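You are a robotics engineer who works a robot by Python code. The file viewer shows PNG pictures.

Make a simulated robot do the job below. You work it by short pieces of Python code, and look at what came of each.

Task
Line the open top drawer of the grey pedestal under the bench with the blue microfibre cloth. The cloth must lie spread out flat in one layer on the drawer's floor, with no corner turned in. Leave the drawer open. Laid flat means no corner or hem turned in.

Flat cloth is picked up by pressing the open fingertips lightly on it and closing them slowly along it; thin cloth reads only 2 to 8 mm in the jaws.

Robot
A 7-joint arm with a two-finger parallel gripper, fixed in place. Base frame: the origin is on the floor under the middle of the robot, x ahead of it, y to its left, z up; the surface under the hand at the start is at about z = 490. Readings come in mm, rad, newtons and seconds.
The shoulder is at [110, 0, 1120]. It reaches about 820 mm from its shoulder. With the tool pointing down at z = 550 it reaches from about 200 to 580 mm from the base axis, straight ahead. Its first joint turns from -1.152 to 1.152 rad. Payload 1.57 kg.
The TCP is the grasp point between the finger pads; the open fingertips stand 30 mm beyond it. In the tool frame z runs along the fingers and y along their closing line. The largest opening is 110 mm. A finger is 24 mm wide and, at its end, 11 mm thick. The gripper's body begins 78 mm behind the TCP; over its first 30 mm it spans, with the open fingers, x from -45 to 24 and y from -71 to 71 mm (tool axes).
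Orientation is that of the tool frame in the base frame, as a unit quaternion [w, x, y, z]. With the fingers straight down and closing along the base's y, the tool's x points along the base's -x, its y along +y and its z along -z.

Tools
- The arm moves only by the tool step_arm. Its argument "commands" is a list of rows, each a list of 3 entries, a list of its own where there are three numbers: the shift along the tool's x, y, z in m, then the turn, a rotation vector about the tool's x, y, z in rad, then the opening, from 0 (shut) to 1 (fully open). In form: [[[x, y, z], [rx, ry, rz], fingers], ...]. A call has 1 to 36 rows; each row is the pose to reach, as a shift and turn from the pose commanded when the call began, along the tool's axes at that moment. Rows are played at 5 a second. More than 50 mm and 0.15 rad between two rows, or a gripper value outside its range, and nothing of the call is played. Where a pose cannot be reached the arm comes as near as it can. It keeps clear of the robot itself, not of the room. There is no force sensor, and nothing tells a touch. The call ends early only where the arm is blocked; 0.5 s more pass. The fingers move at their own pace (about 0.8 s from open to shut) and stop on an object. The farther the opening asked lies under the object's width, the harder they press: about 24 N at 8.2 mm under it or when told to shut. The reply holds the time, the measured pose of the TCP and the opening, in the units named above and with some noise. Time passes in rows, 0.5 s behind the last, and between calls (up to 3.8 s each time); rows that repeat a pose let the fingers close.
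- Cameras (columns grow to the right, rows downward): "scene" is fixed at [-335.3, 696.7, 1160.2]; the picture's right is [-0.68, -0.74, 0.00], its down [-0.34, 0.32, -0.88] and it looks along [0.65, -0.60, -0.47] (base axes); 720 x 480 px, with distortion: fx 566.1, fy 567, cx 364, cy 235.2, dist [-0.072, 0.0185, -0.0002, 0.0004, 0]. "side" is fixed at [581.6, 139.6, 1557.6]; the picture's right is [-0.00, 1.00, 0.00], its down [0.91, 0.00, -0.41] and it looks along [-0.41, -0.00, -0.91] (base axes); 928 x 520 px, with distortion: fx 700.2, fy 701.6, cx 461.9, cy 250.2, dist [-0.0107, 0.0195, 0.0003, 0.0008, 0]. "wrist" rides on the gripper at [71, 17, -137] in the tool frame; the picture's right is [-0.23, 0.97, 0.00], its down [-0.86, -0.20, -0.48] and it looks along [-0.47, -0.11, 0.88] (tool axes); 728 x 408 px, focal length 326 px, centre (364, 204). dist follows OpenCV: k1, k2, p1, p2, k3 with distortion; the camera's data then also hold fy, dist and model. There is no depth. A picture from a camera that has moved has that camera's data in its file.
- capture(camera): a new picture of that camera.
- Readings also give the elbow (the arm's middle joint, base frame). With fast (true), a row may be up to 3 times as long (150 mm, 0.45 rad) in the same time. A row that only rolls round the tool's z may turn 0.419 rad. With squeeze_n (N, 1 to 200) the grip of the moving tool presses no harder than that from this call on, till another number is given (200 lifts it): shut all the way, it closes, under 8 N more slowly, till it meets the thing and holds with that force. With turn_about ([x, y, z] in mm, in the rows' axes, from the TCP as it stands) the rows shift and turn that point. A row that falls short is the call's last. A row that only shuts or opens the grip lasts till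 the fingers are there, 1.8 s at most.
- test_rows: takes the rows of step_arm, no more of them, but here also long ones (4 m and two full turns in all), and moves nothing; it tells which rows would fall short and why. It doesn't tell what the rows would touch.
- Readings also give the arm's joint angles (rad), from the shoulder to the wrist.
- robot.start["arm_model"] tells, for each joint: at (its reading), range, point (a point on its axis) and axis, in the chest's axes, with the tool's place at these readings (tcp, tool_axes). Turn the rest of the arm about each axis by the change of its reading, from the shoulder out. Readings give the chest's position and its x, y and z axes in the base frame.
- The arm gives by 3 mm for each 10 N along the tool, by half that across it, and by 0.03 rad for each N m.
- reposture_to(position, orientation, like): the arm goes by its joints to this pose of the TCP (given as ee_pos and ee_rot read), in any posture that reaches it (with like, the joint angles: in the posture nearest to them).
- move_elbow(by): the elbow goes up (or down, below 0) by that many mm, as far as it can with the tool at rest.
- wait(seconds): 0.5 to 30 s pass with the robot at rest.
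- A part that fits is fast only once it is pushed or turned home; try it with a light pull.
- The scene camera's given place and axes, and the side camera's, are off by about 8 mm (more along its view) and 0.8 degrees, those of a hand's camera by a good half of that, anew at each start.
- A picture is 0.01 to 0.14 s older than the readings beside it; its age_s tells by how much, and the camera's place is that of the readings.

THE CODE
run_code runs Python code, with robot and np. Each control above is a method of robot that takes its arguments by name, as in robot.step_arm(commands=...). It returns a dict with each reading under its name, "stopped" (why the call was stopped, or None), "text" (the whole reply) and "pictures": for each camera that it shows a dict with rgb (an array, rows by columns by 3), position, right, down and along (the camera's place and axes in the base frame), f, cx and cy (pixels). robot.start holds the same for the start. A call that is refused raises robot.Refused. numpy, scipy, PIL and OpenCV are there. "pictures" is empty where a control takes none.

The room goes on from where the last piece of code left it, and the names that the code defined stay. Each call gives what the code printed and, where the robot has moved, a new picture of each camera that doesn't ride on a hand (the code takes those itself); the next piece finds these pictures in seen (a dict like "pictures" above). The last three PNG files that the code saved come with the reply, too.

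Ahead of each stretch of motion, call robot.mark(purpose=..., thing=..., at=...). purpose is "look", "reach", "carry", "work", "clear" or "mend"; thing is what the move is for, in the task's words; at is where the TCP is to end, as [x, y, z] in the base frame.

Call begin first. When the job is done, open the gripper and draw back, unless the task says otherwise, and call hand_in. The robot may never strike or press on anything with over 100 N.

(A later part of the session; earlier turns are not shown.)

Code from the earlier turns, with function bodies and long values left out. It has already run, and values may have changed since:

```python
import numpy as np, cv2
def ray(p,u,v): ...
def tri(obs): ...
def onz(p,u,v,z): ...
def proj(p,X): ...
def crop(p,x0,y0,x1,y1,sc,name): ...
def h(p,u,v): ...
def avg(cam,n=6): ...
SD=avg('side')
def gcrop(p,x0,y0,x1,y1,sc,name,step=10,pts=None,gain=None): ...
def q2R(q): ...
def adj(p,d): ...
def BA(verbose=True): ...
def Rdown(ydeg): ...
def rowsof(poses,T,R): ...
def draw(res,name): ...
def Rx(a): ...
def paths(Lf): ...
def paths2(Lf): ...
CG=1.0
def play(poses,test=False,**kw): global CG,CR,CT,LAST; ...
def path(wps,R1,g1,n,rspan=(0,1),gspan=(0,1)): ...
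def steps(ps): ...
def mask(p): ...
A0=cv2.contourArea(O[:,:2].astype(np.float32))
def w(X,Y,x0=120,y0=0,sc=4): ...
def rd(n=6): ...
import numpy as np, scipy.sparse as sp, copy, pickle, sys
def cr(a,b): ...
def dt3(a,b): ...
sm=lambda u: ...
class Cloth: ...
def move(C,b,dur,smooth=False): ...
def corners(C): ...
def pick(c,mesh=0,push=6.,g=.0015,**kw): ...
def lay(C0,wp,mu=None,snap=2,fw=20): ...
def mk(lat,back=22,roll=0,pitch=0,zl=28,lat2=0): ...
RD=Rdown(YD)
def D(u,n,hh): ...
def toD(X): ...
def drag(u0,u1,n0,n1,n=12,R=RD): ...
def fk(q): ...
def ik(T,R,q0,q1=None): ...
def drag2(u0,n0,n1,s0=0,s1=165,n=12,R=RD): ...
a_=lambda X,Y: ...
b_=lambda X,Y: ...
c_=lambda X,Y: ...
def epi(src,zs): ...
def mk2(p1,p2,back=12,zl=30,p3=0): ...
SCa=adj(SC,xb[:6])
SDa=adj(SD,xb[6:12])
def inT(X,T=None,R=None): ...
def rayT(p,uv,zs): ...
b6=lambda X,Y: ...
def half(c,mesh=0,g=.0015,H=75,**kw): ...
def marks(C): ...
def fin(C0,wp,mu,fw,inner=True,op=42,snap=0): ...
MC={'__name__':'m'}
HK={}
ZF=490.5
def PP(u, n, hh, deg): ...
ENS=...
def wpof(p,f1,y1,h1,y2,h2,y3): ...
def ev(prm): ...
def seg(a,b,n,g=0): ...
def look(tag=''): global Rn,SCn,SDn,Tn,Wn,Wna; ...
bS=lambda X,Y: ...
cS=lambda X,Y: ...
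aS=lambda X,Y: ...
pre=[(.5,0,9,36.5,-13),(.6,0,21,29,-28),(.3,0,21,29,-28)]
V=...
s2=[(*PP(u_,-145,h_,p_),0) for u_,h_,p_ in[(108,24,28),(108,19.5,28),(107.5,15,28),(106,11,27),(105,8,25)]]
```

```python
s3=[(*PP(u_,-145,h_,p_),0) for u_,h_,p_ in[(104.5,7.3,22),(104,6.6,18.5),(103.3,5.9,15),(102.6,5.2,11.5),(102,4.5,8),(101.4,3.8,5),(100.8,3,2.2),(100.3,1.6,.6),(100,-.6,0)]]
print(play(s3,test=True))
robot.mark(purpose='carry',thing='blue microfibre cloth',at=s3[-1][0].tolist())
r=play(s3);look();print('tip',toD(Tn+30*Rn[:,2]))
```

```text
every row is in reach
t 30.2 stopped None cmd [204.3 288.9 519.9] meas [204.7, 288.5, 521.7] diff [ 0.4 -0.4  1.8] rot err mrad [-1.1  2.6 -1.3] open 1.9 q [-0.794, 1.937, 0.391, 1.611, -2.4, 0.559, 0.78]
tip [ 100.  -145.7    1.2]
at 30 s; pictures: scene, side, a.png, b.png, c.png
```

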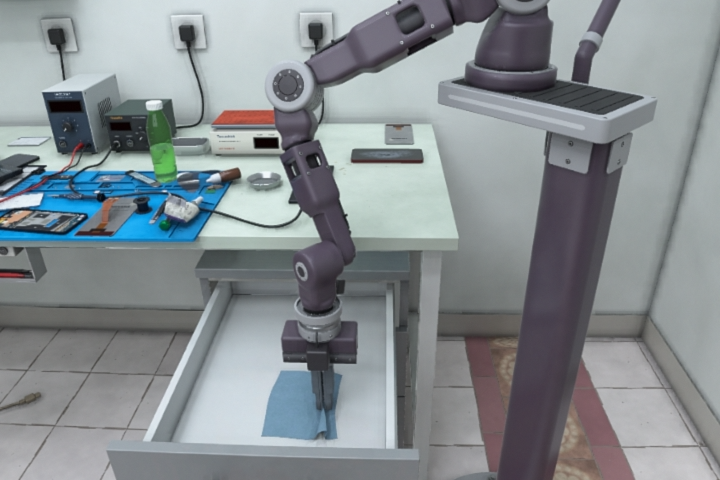

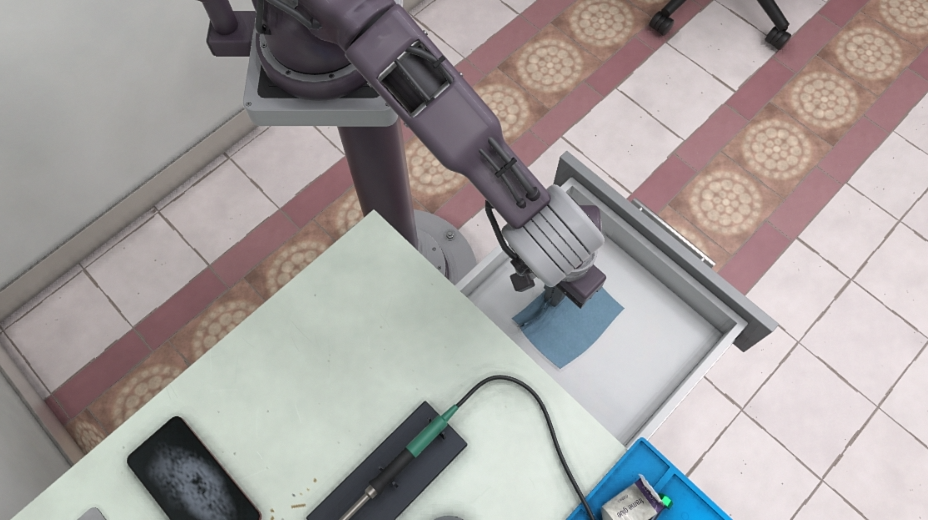

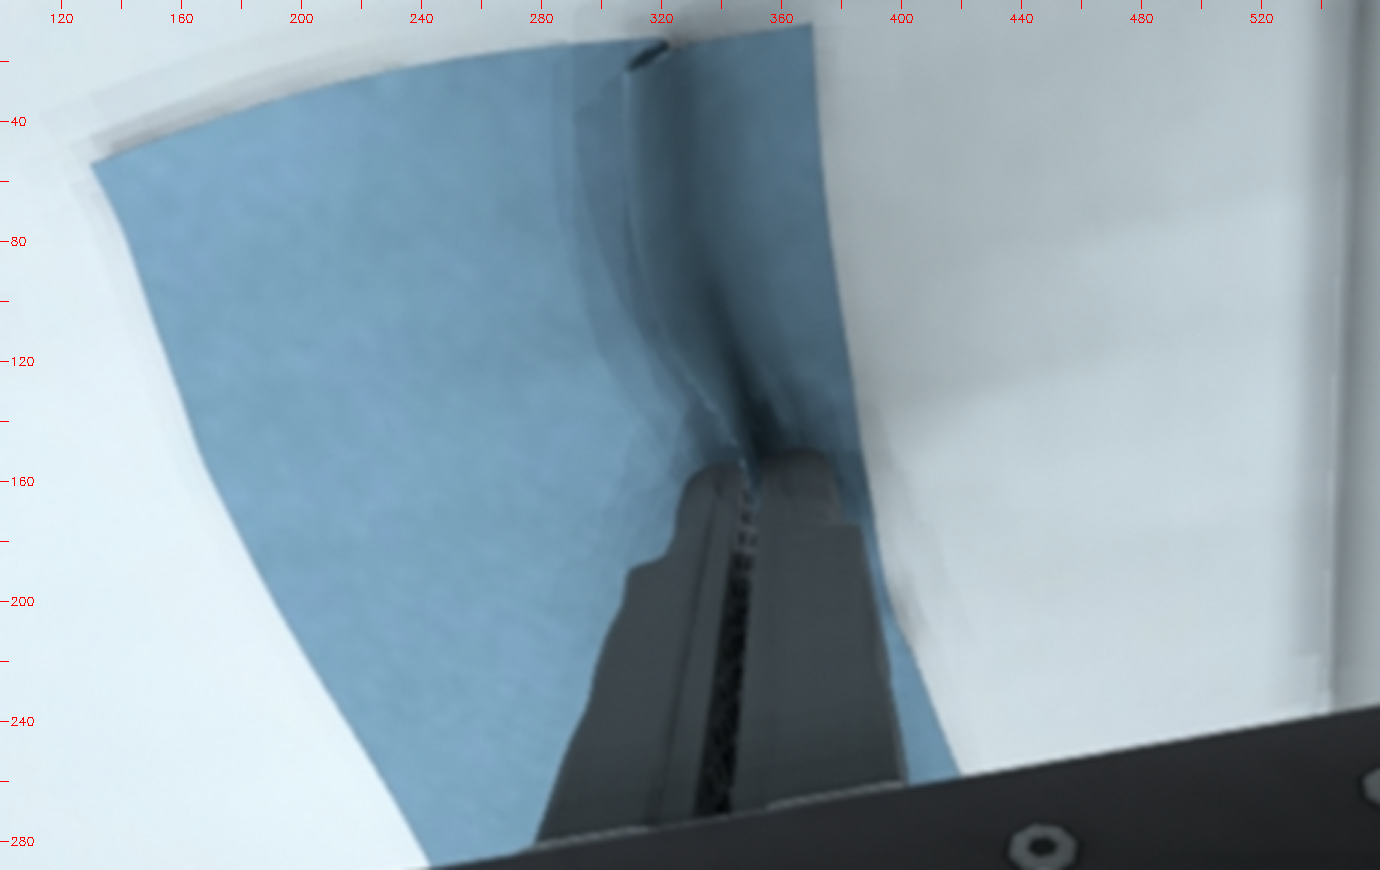

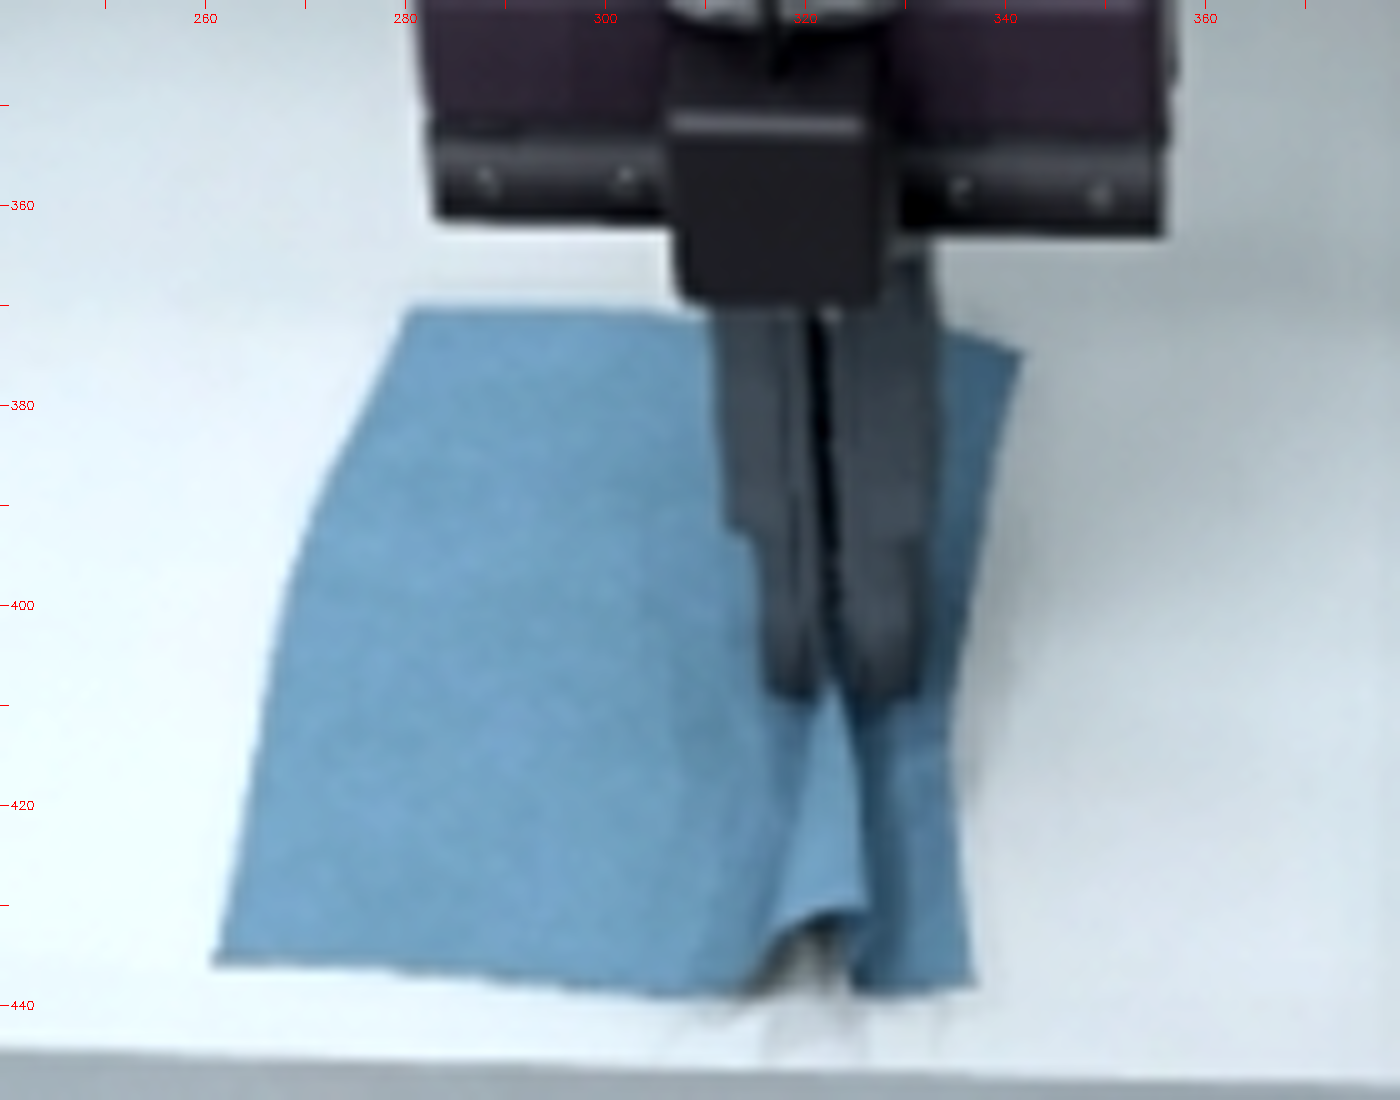

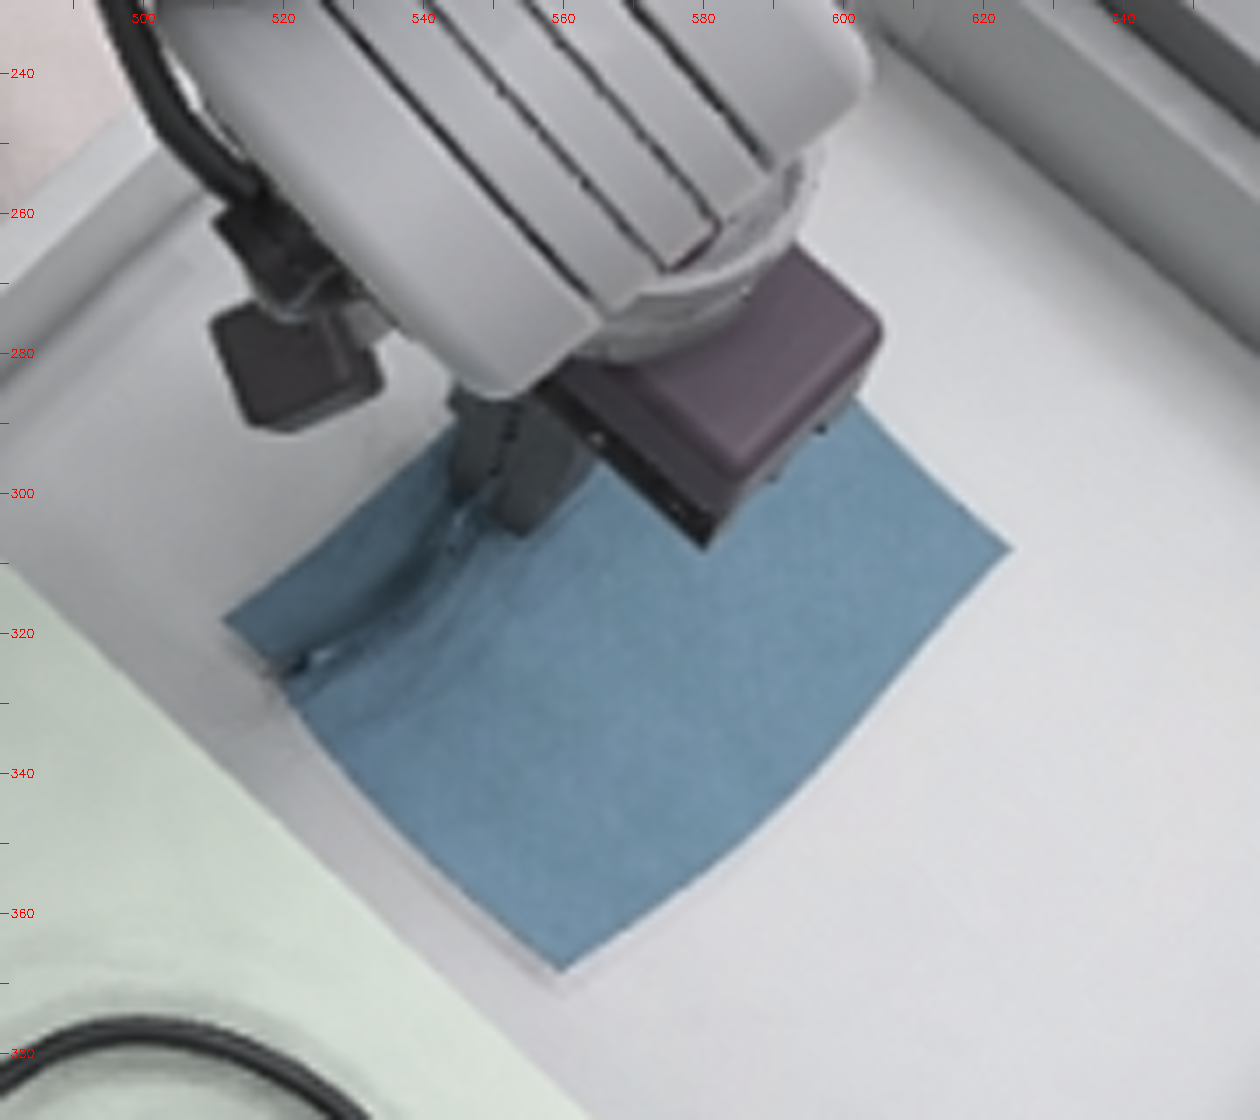

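```python
s4=[(*PP(100,-145,-2.2,0),0)]
for i in range(1,11):
    g=1.9+4.4*i
    s4.append((*PP(100-(g-1.9)/2,-145,-2.2,0),g/110))
s4+=[(*PP(76.5,-145,-2.2,0),s4[-1][2])]
print(play(s4,test=True))
robot.mark(purpose='work',thing='blue microfibre cloth',at=s4[-1][0].tolist())
r=play(s4);look();print('tip',toD(Tn+30*Rn[:,2]))
```

```text
every row is in reach
t 32.9 stopped None cmd [187.5 272.5 518.3] meas [189.6, 273.6, 522.3] diff [2.1 1.1 4. ] rot err mrad [-0.8 -1.8 -2.1] open 45.2 q [-0.761, 1.969, 0.408, 1.67, -2.482, 0.637, 0.833]
tip [  78.8 -145.6    1.8]
at 33 s; pictures: scene, side, a.png, b.png, c.png
```

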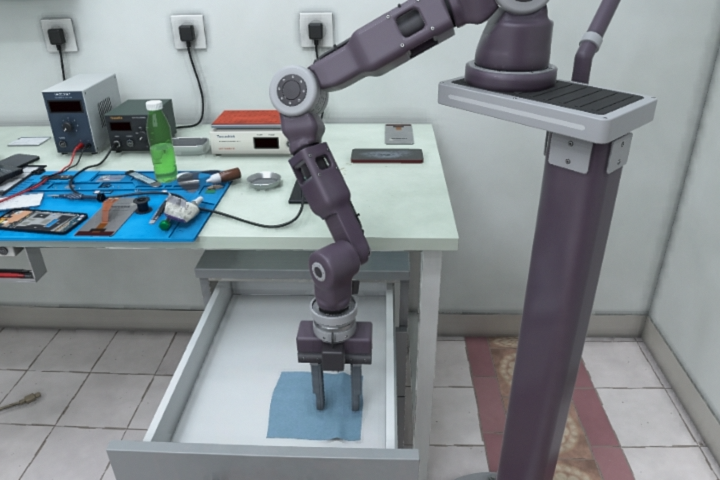

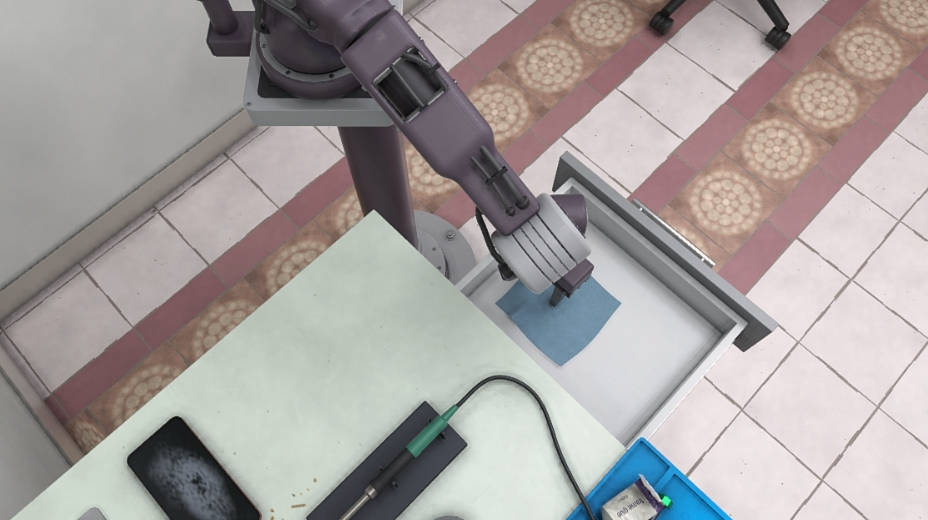

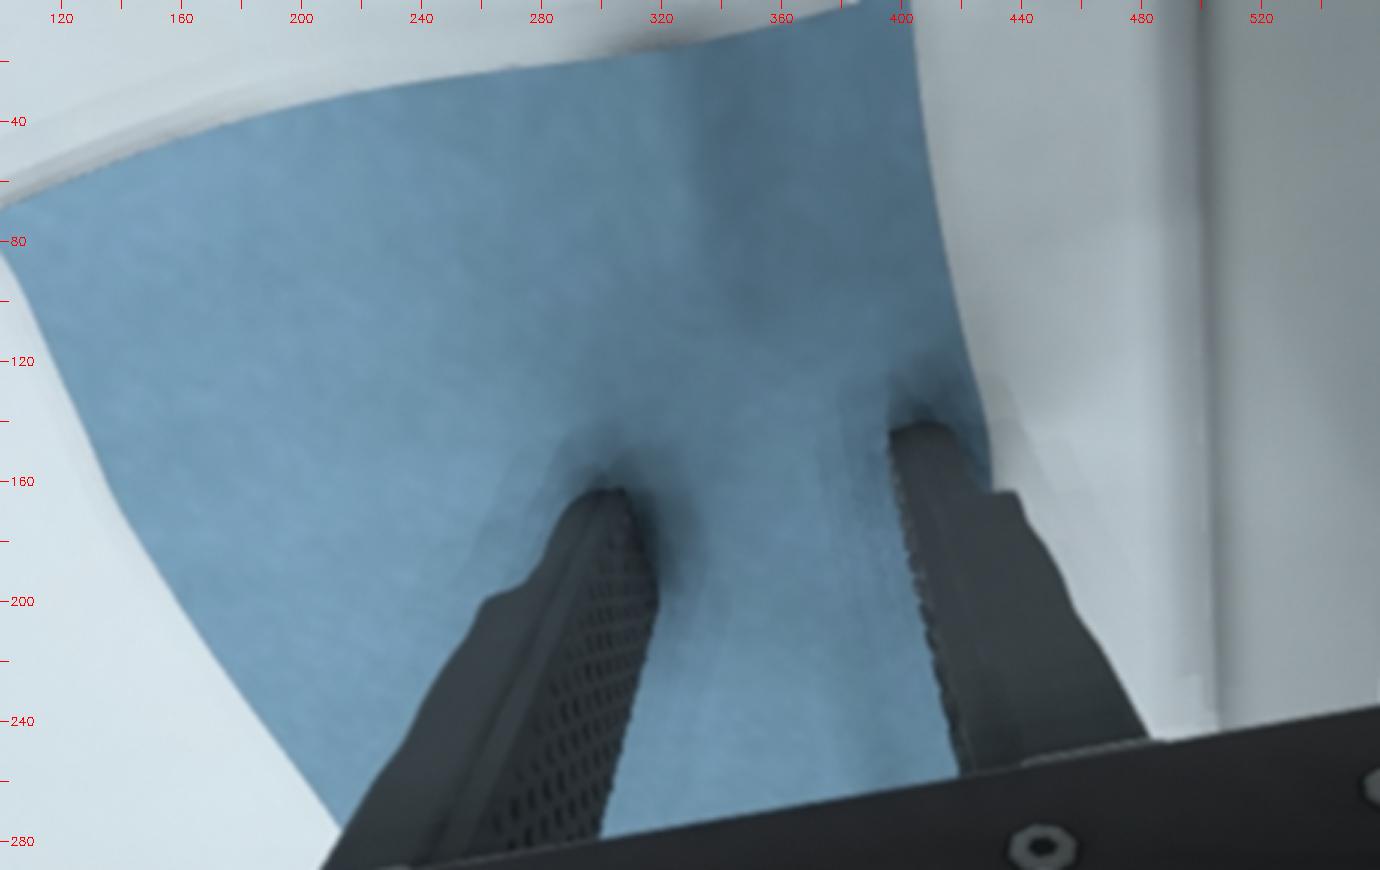

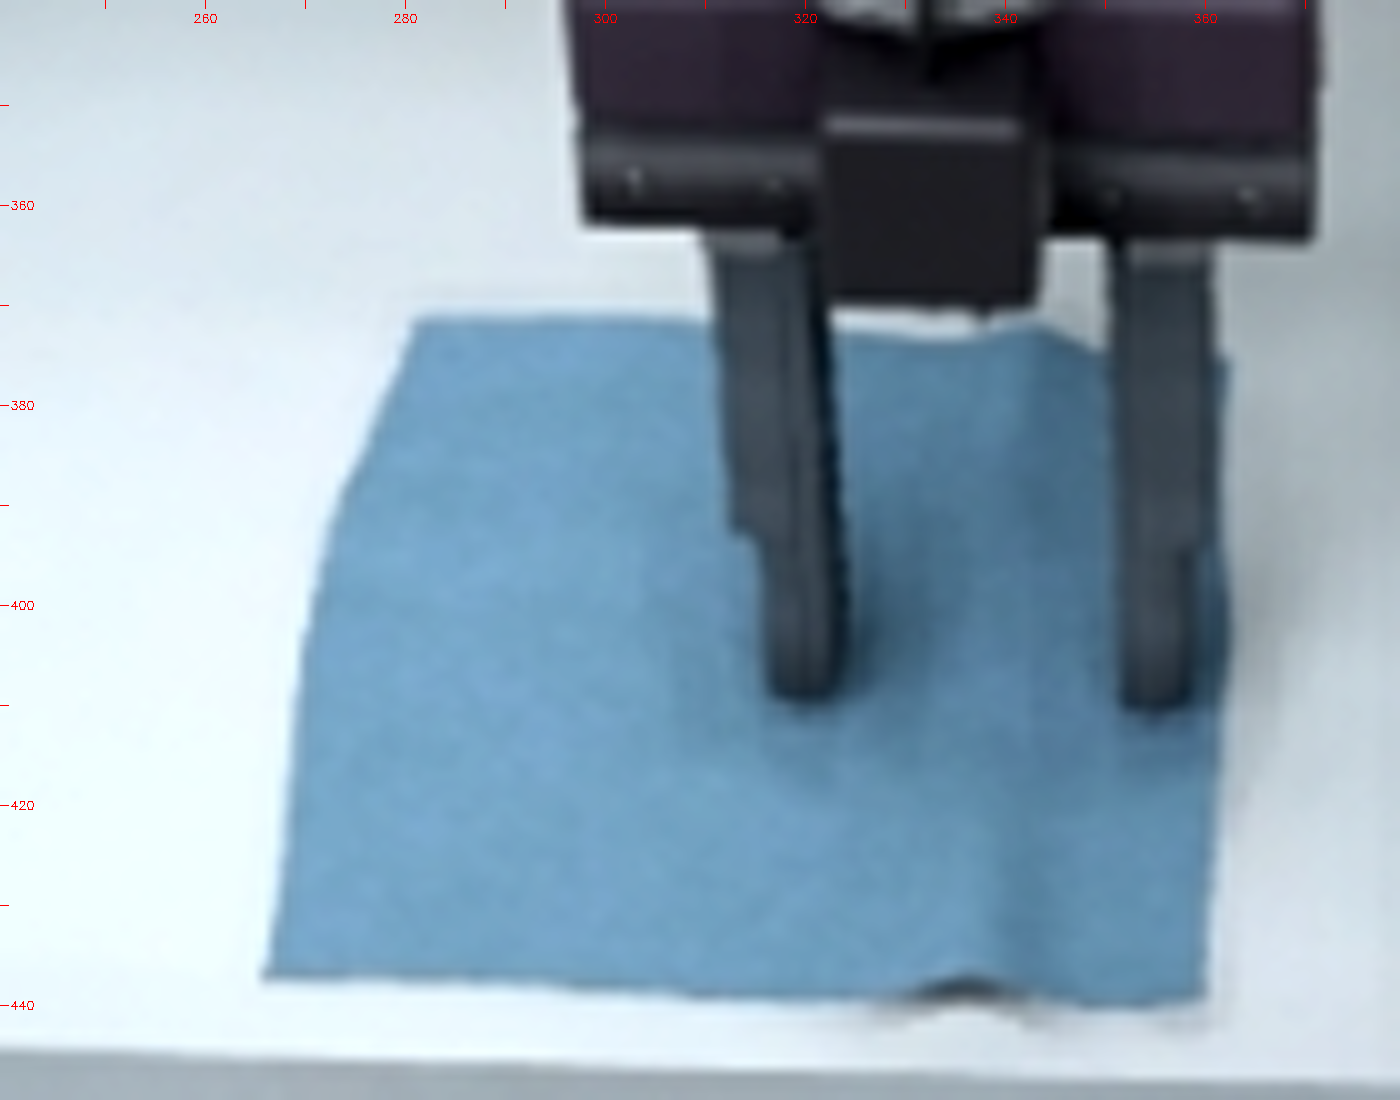

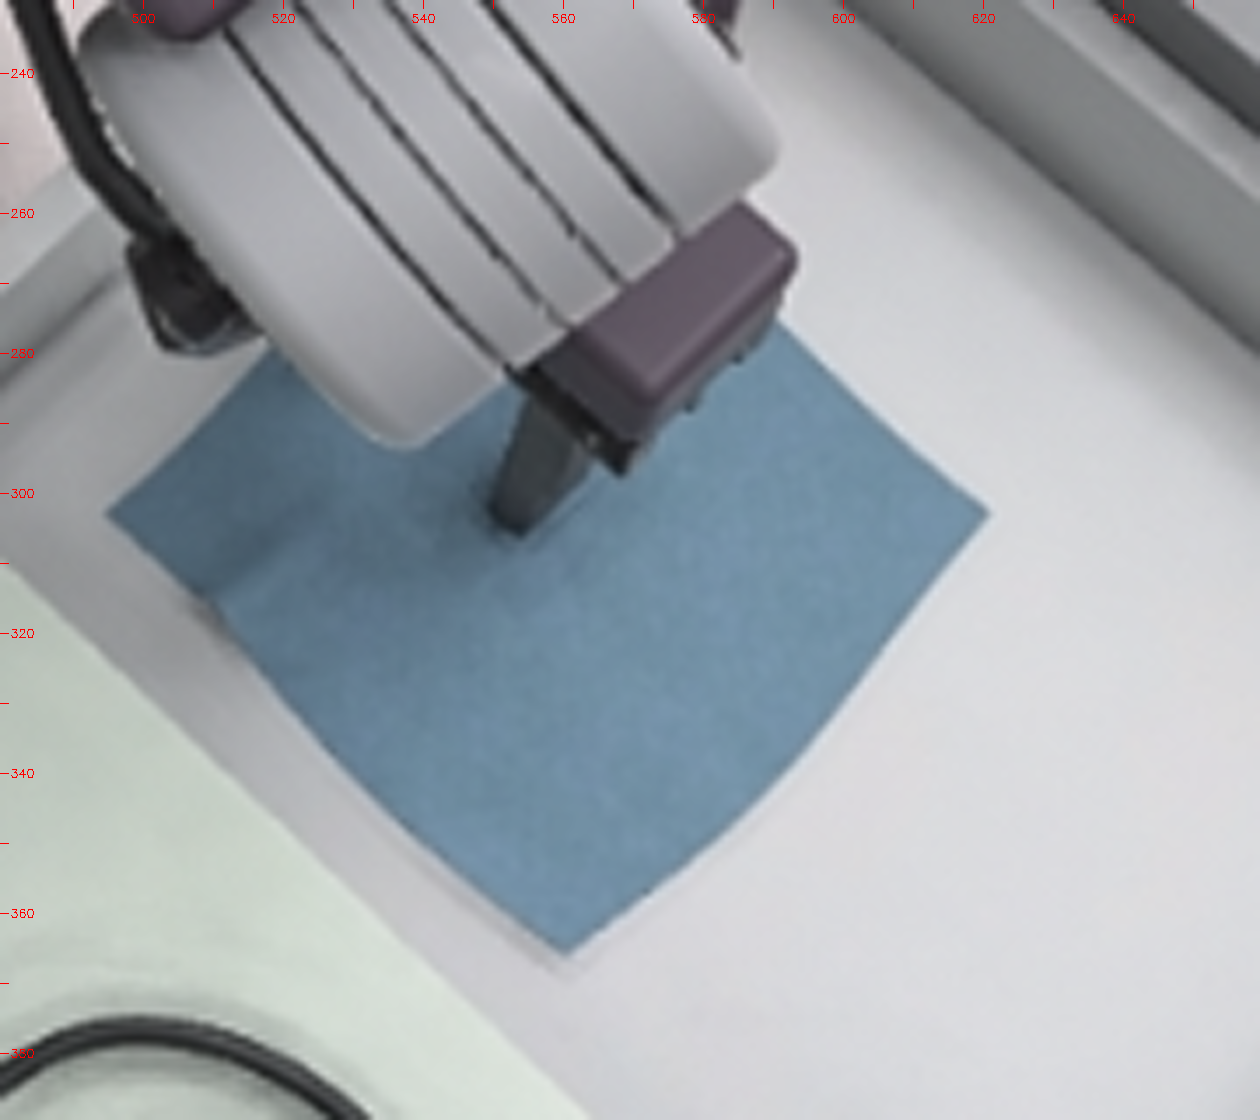

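```python
g=CG
s5=[(*PP(u_,-145,h_,0),g) for u_,h_ in[(78,3),(78.5,12),(80,26),(84,42),(88,55)]]
print(play(s5,test=True))
robot.mark(purpose='clear',thing='blue microfibre cloth',at=s5[-1][0].tolist())
r=play(s5);look();gcrop(Wn,60,0,520,290,3,'a.png',step=20)
```

```text
every row is in reach
t 34.4 stopped None cmd [195.7 280.5 575.5] meas [197.4, 281.4, 576.7] diff [1.7 0.9 1.2] rot err mrad [-0.8 -1.8  0.5] open 45.7 q [-0.74, 1.817, 0.436, 1.864, -2.443, 0.689, 0.848]
at 34 s; pictures: scene, side, b.png, c.png, a.png
```

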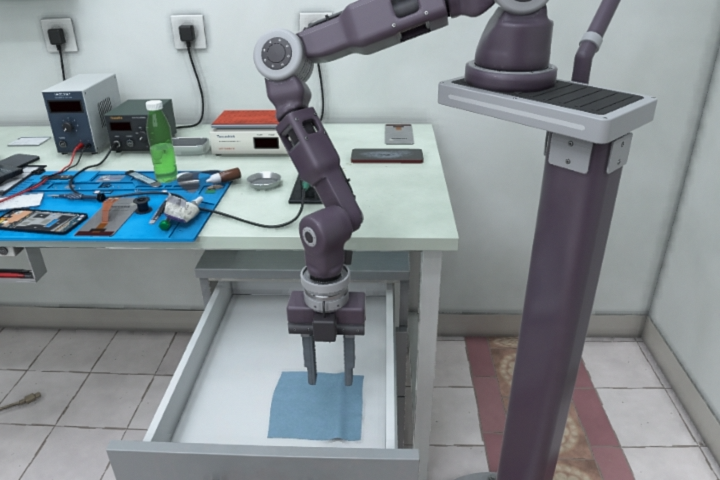

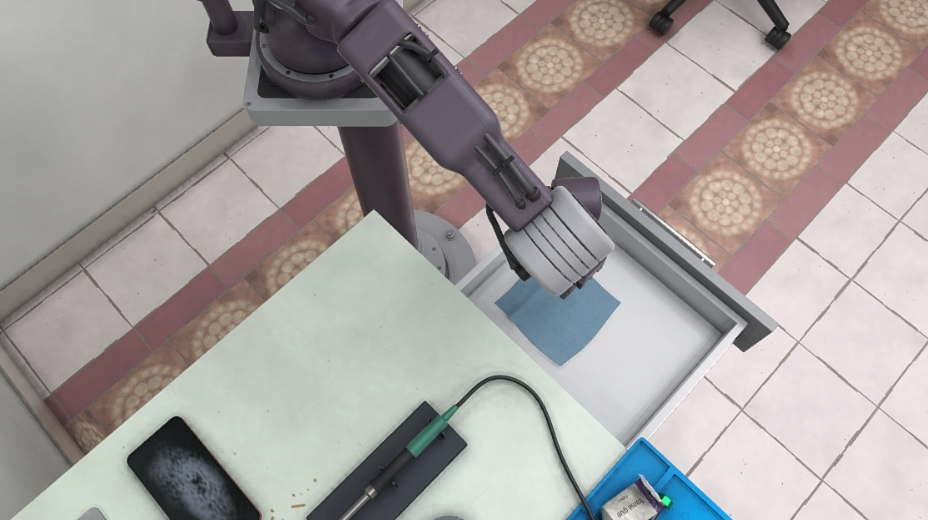

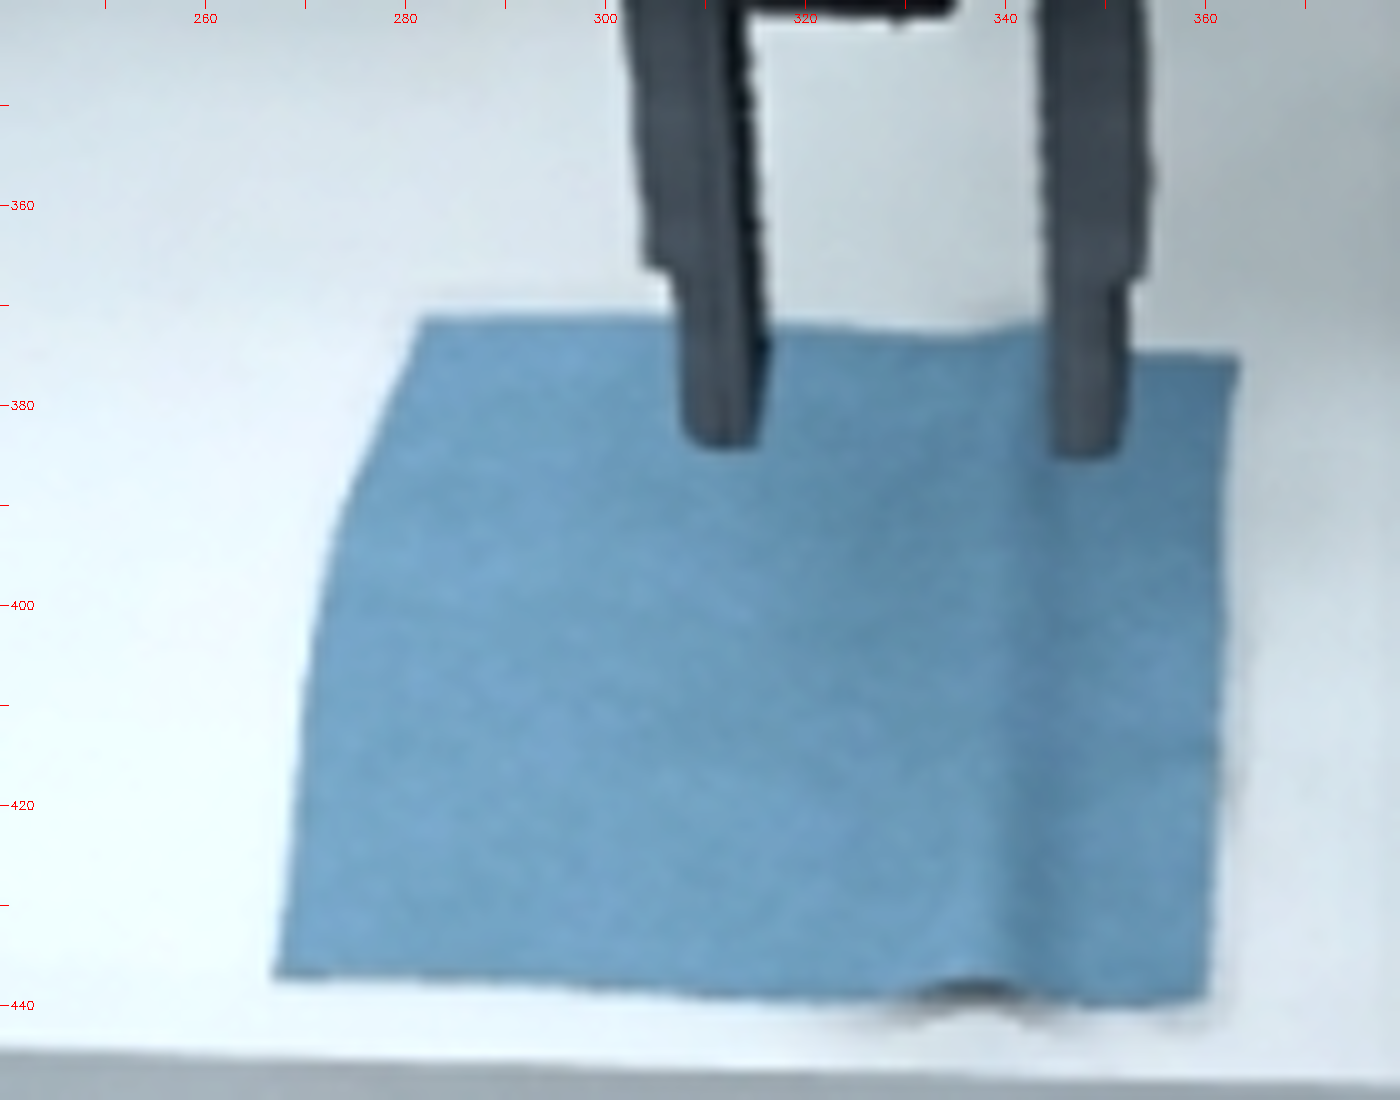

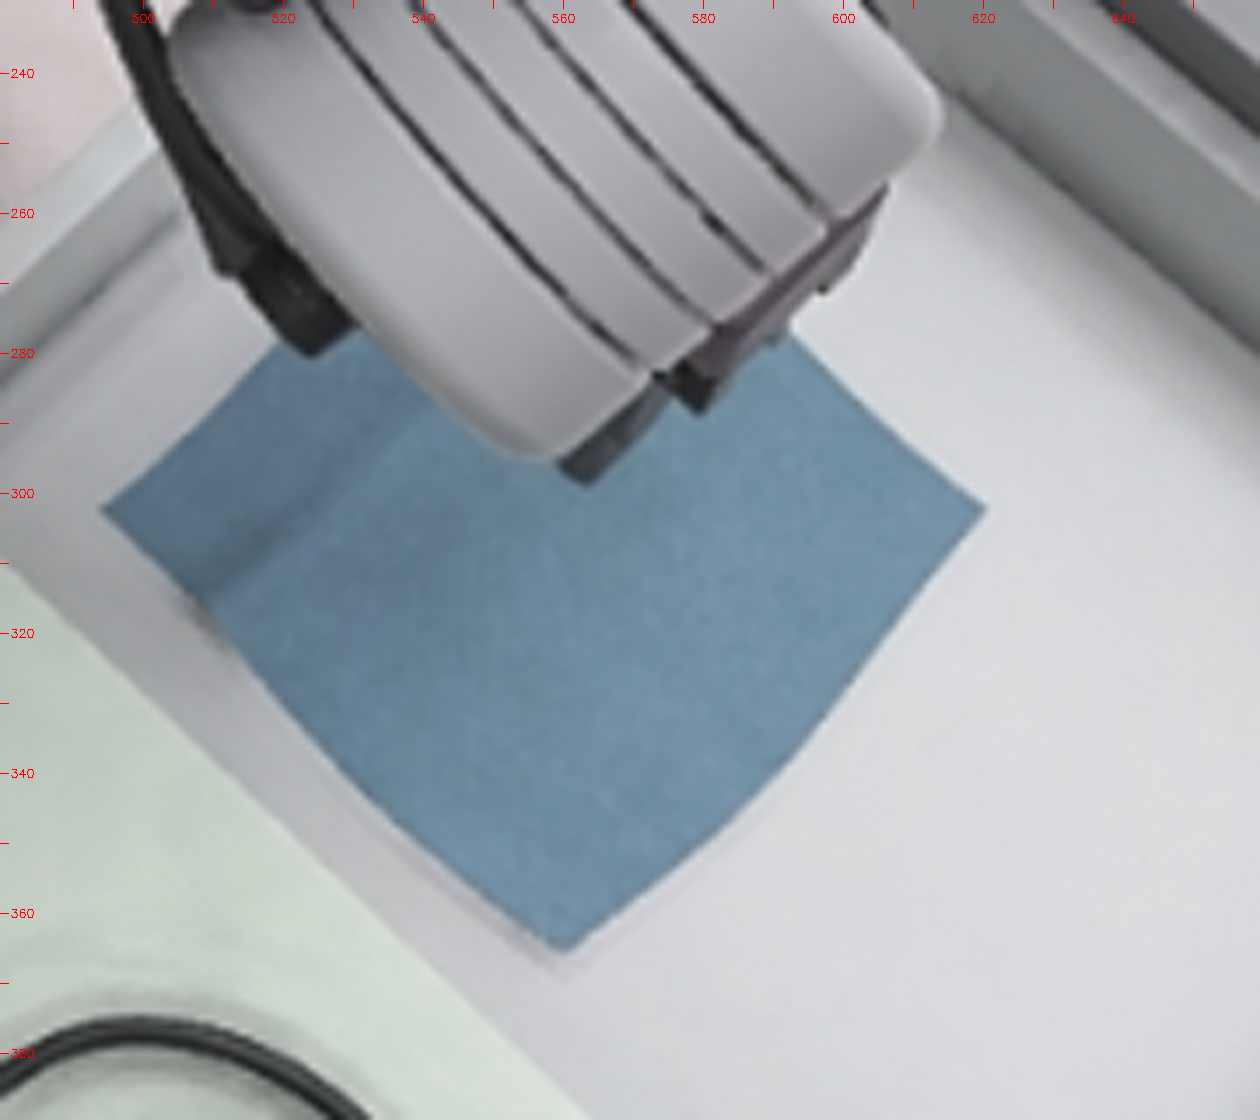

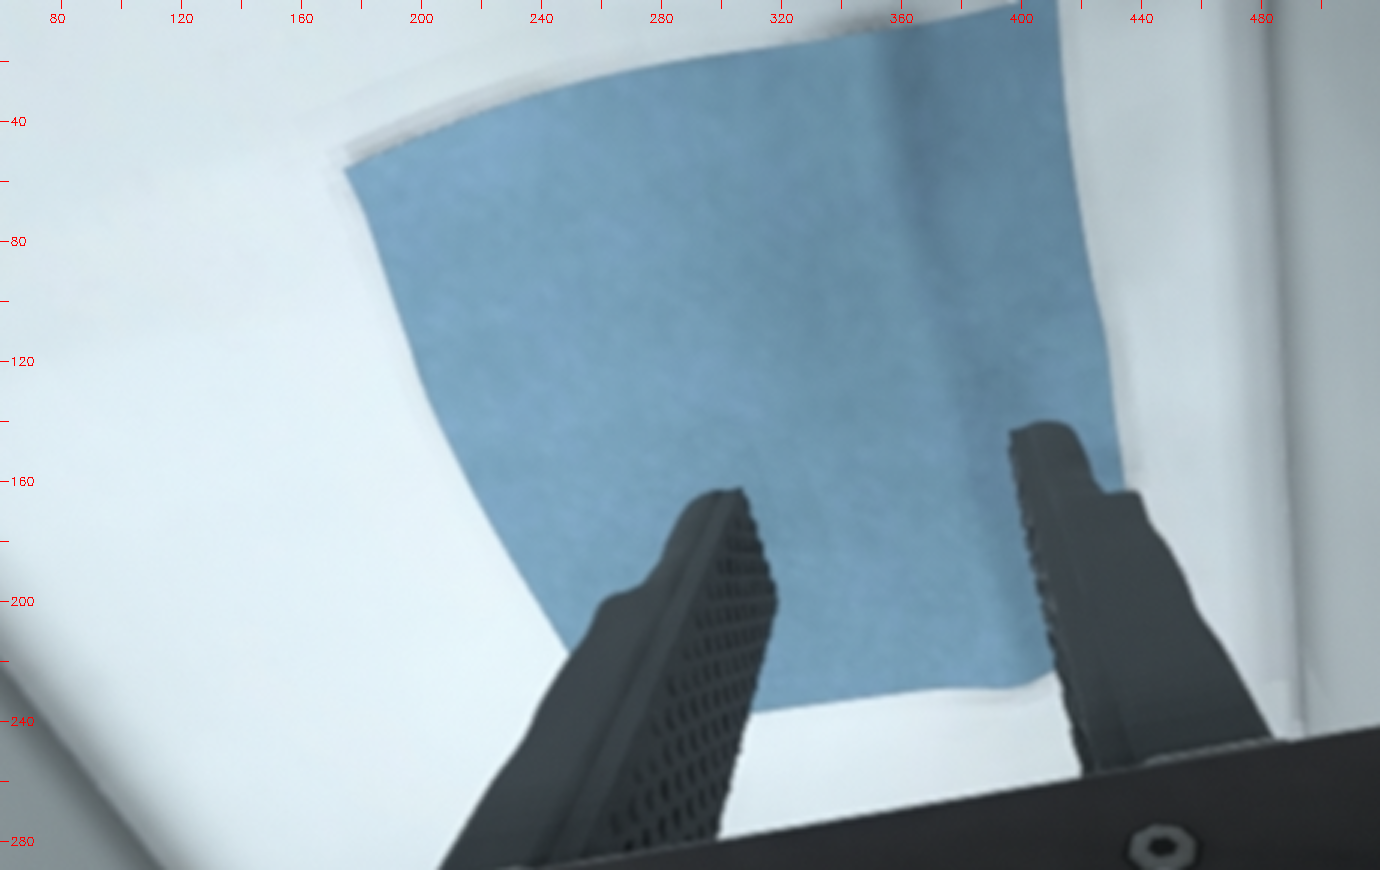

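```python
tgt=D(215,-125,320)
ps=path([D(125,-138,150),tgt],RD,1.0,11,gspan=(.1,.8));print(steps(ps));tt=play(ps,test=True);print(tt)
assert tt.startswith('every')
robot.mark(purpose='clear',thing='blue microfibre cloth',at=tgt.tolist())
r=play(ps);look();gcrop(SDn,470,220,660,390,7,'c.png');gcrop(Wn,0,0,728,408,2,'a.png',step=20)
for nm,p,pa,box in[('side',SDn,SDa,(470,220,660,390)),('scene',SCn,SCa,(240,350,390,445))]:
    m=mask(p);mm=np.zeros_like(m);mm[box[1]:box[3],box[0]:box[2]]=m[box[1]:box[3],box[0]:box[2]]
    cs,_=cv2.findContours(mm,cv2.RETR_EXTERNAL,cv2.CHAIN_APPROX_NONE);c=max(cs,key=cv2.contourArea)[:,0]
    O=np.array([toD(onz(pa,u_,v_,ZF+1.5)) for u_,v_ in c]);print(nm,'area share',cv2.contourArea(O[:,:2].astype(np.float32))/A0,O.min(0),O.max(0))
print('drawer corner now',SDn['rgb'][320:335,770:782].mean(),'start',SD['rgb'][320:335,770:782].mean())
```

```text
(np.float64(35.483001623630834), 0.0)
every row is in reach
t 37.1 stopped None cmd [272.3 383.8 840.5] meas [273.4, 385.4, 838.8] diff [ 1.1  1.6 -1.7] rot err mrad [ 0.3 -4.5  0.5] open 110.0 q [-0.822, 1.025, 0.604, 1.937, -1.124, 0.565, -0.127]
side area share 0.9767991243686913 [  38.8 -223.1    1.5] [187.1 -70.5   1.5]
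scene area share 0.9816452236063984 [  38.2 -224.4    1.5] [187.7 -72.6   1.5]
drawer corner now 202.47222222222223 start 202.5
at 37 s; pictures: scene, side, b.png, c.png, a.png
```

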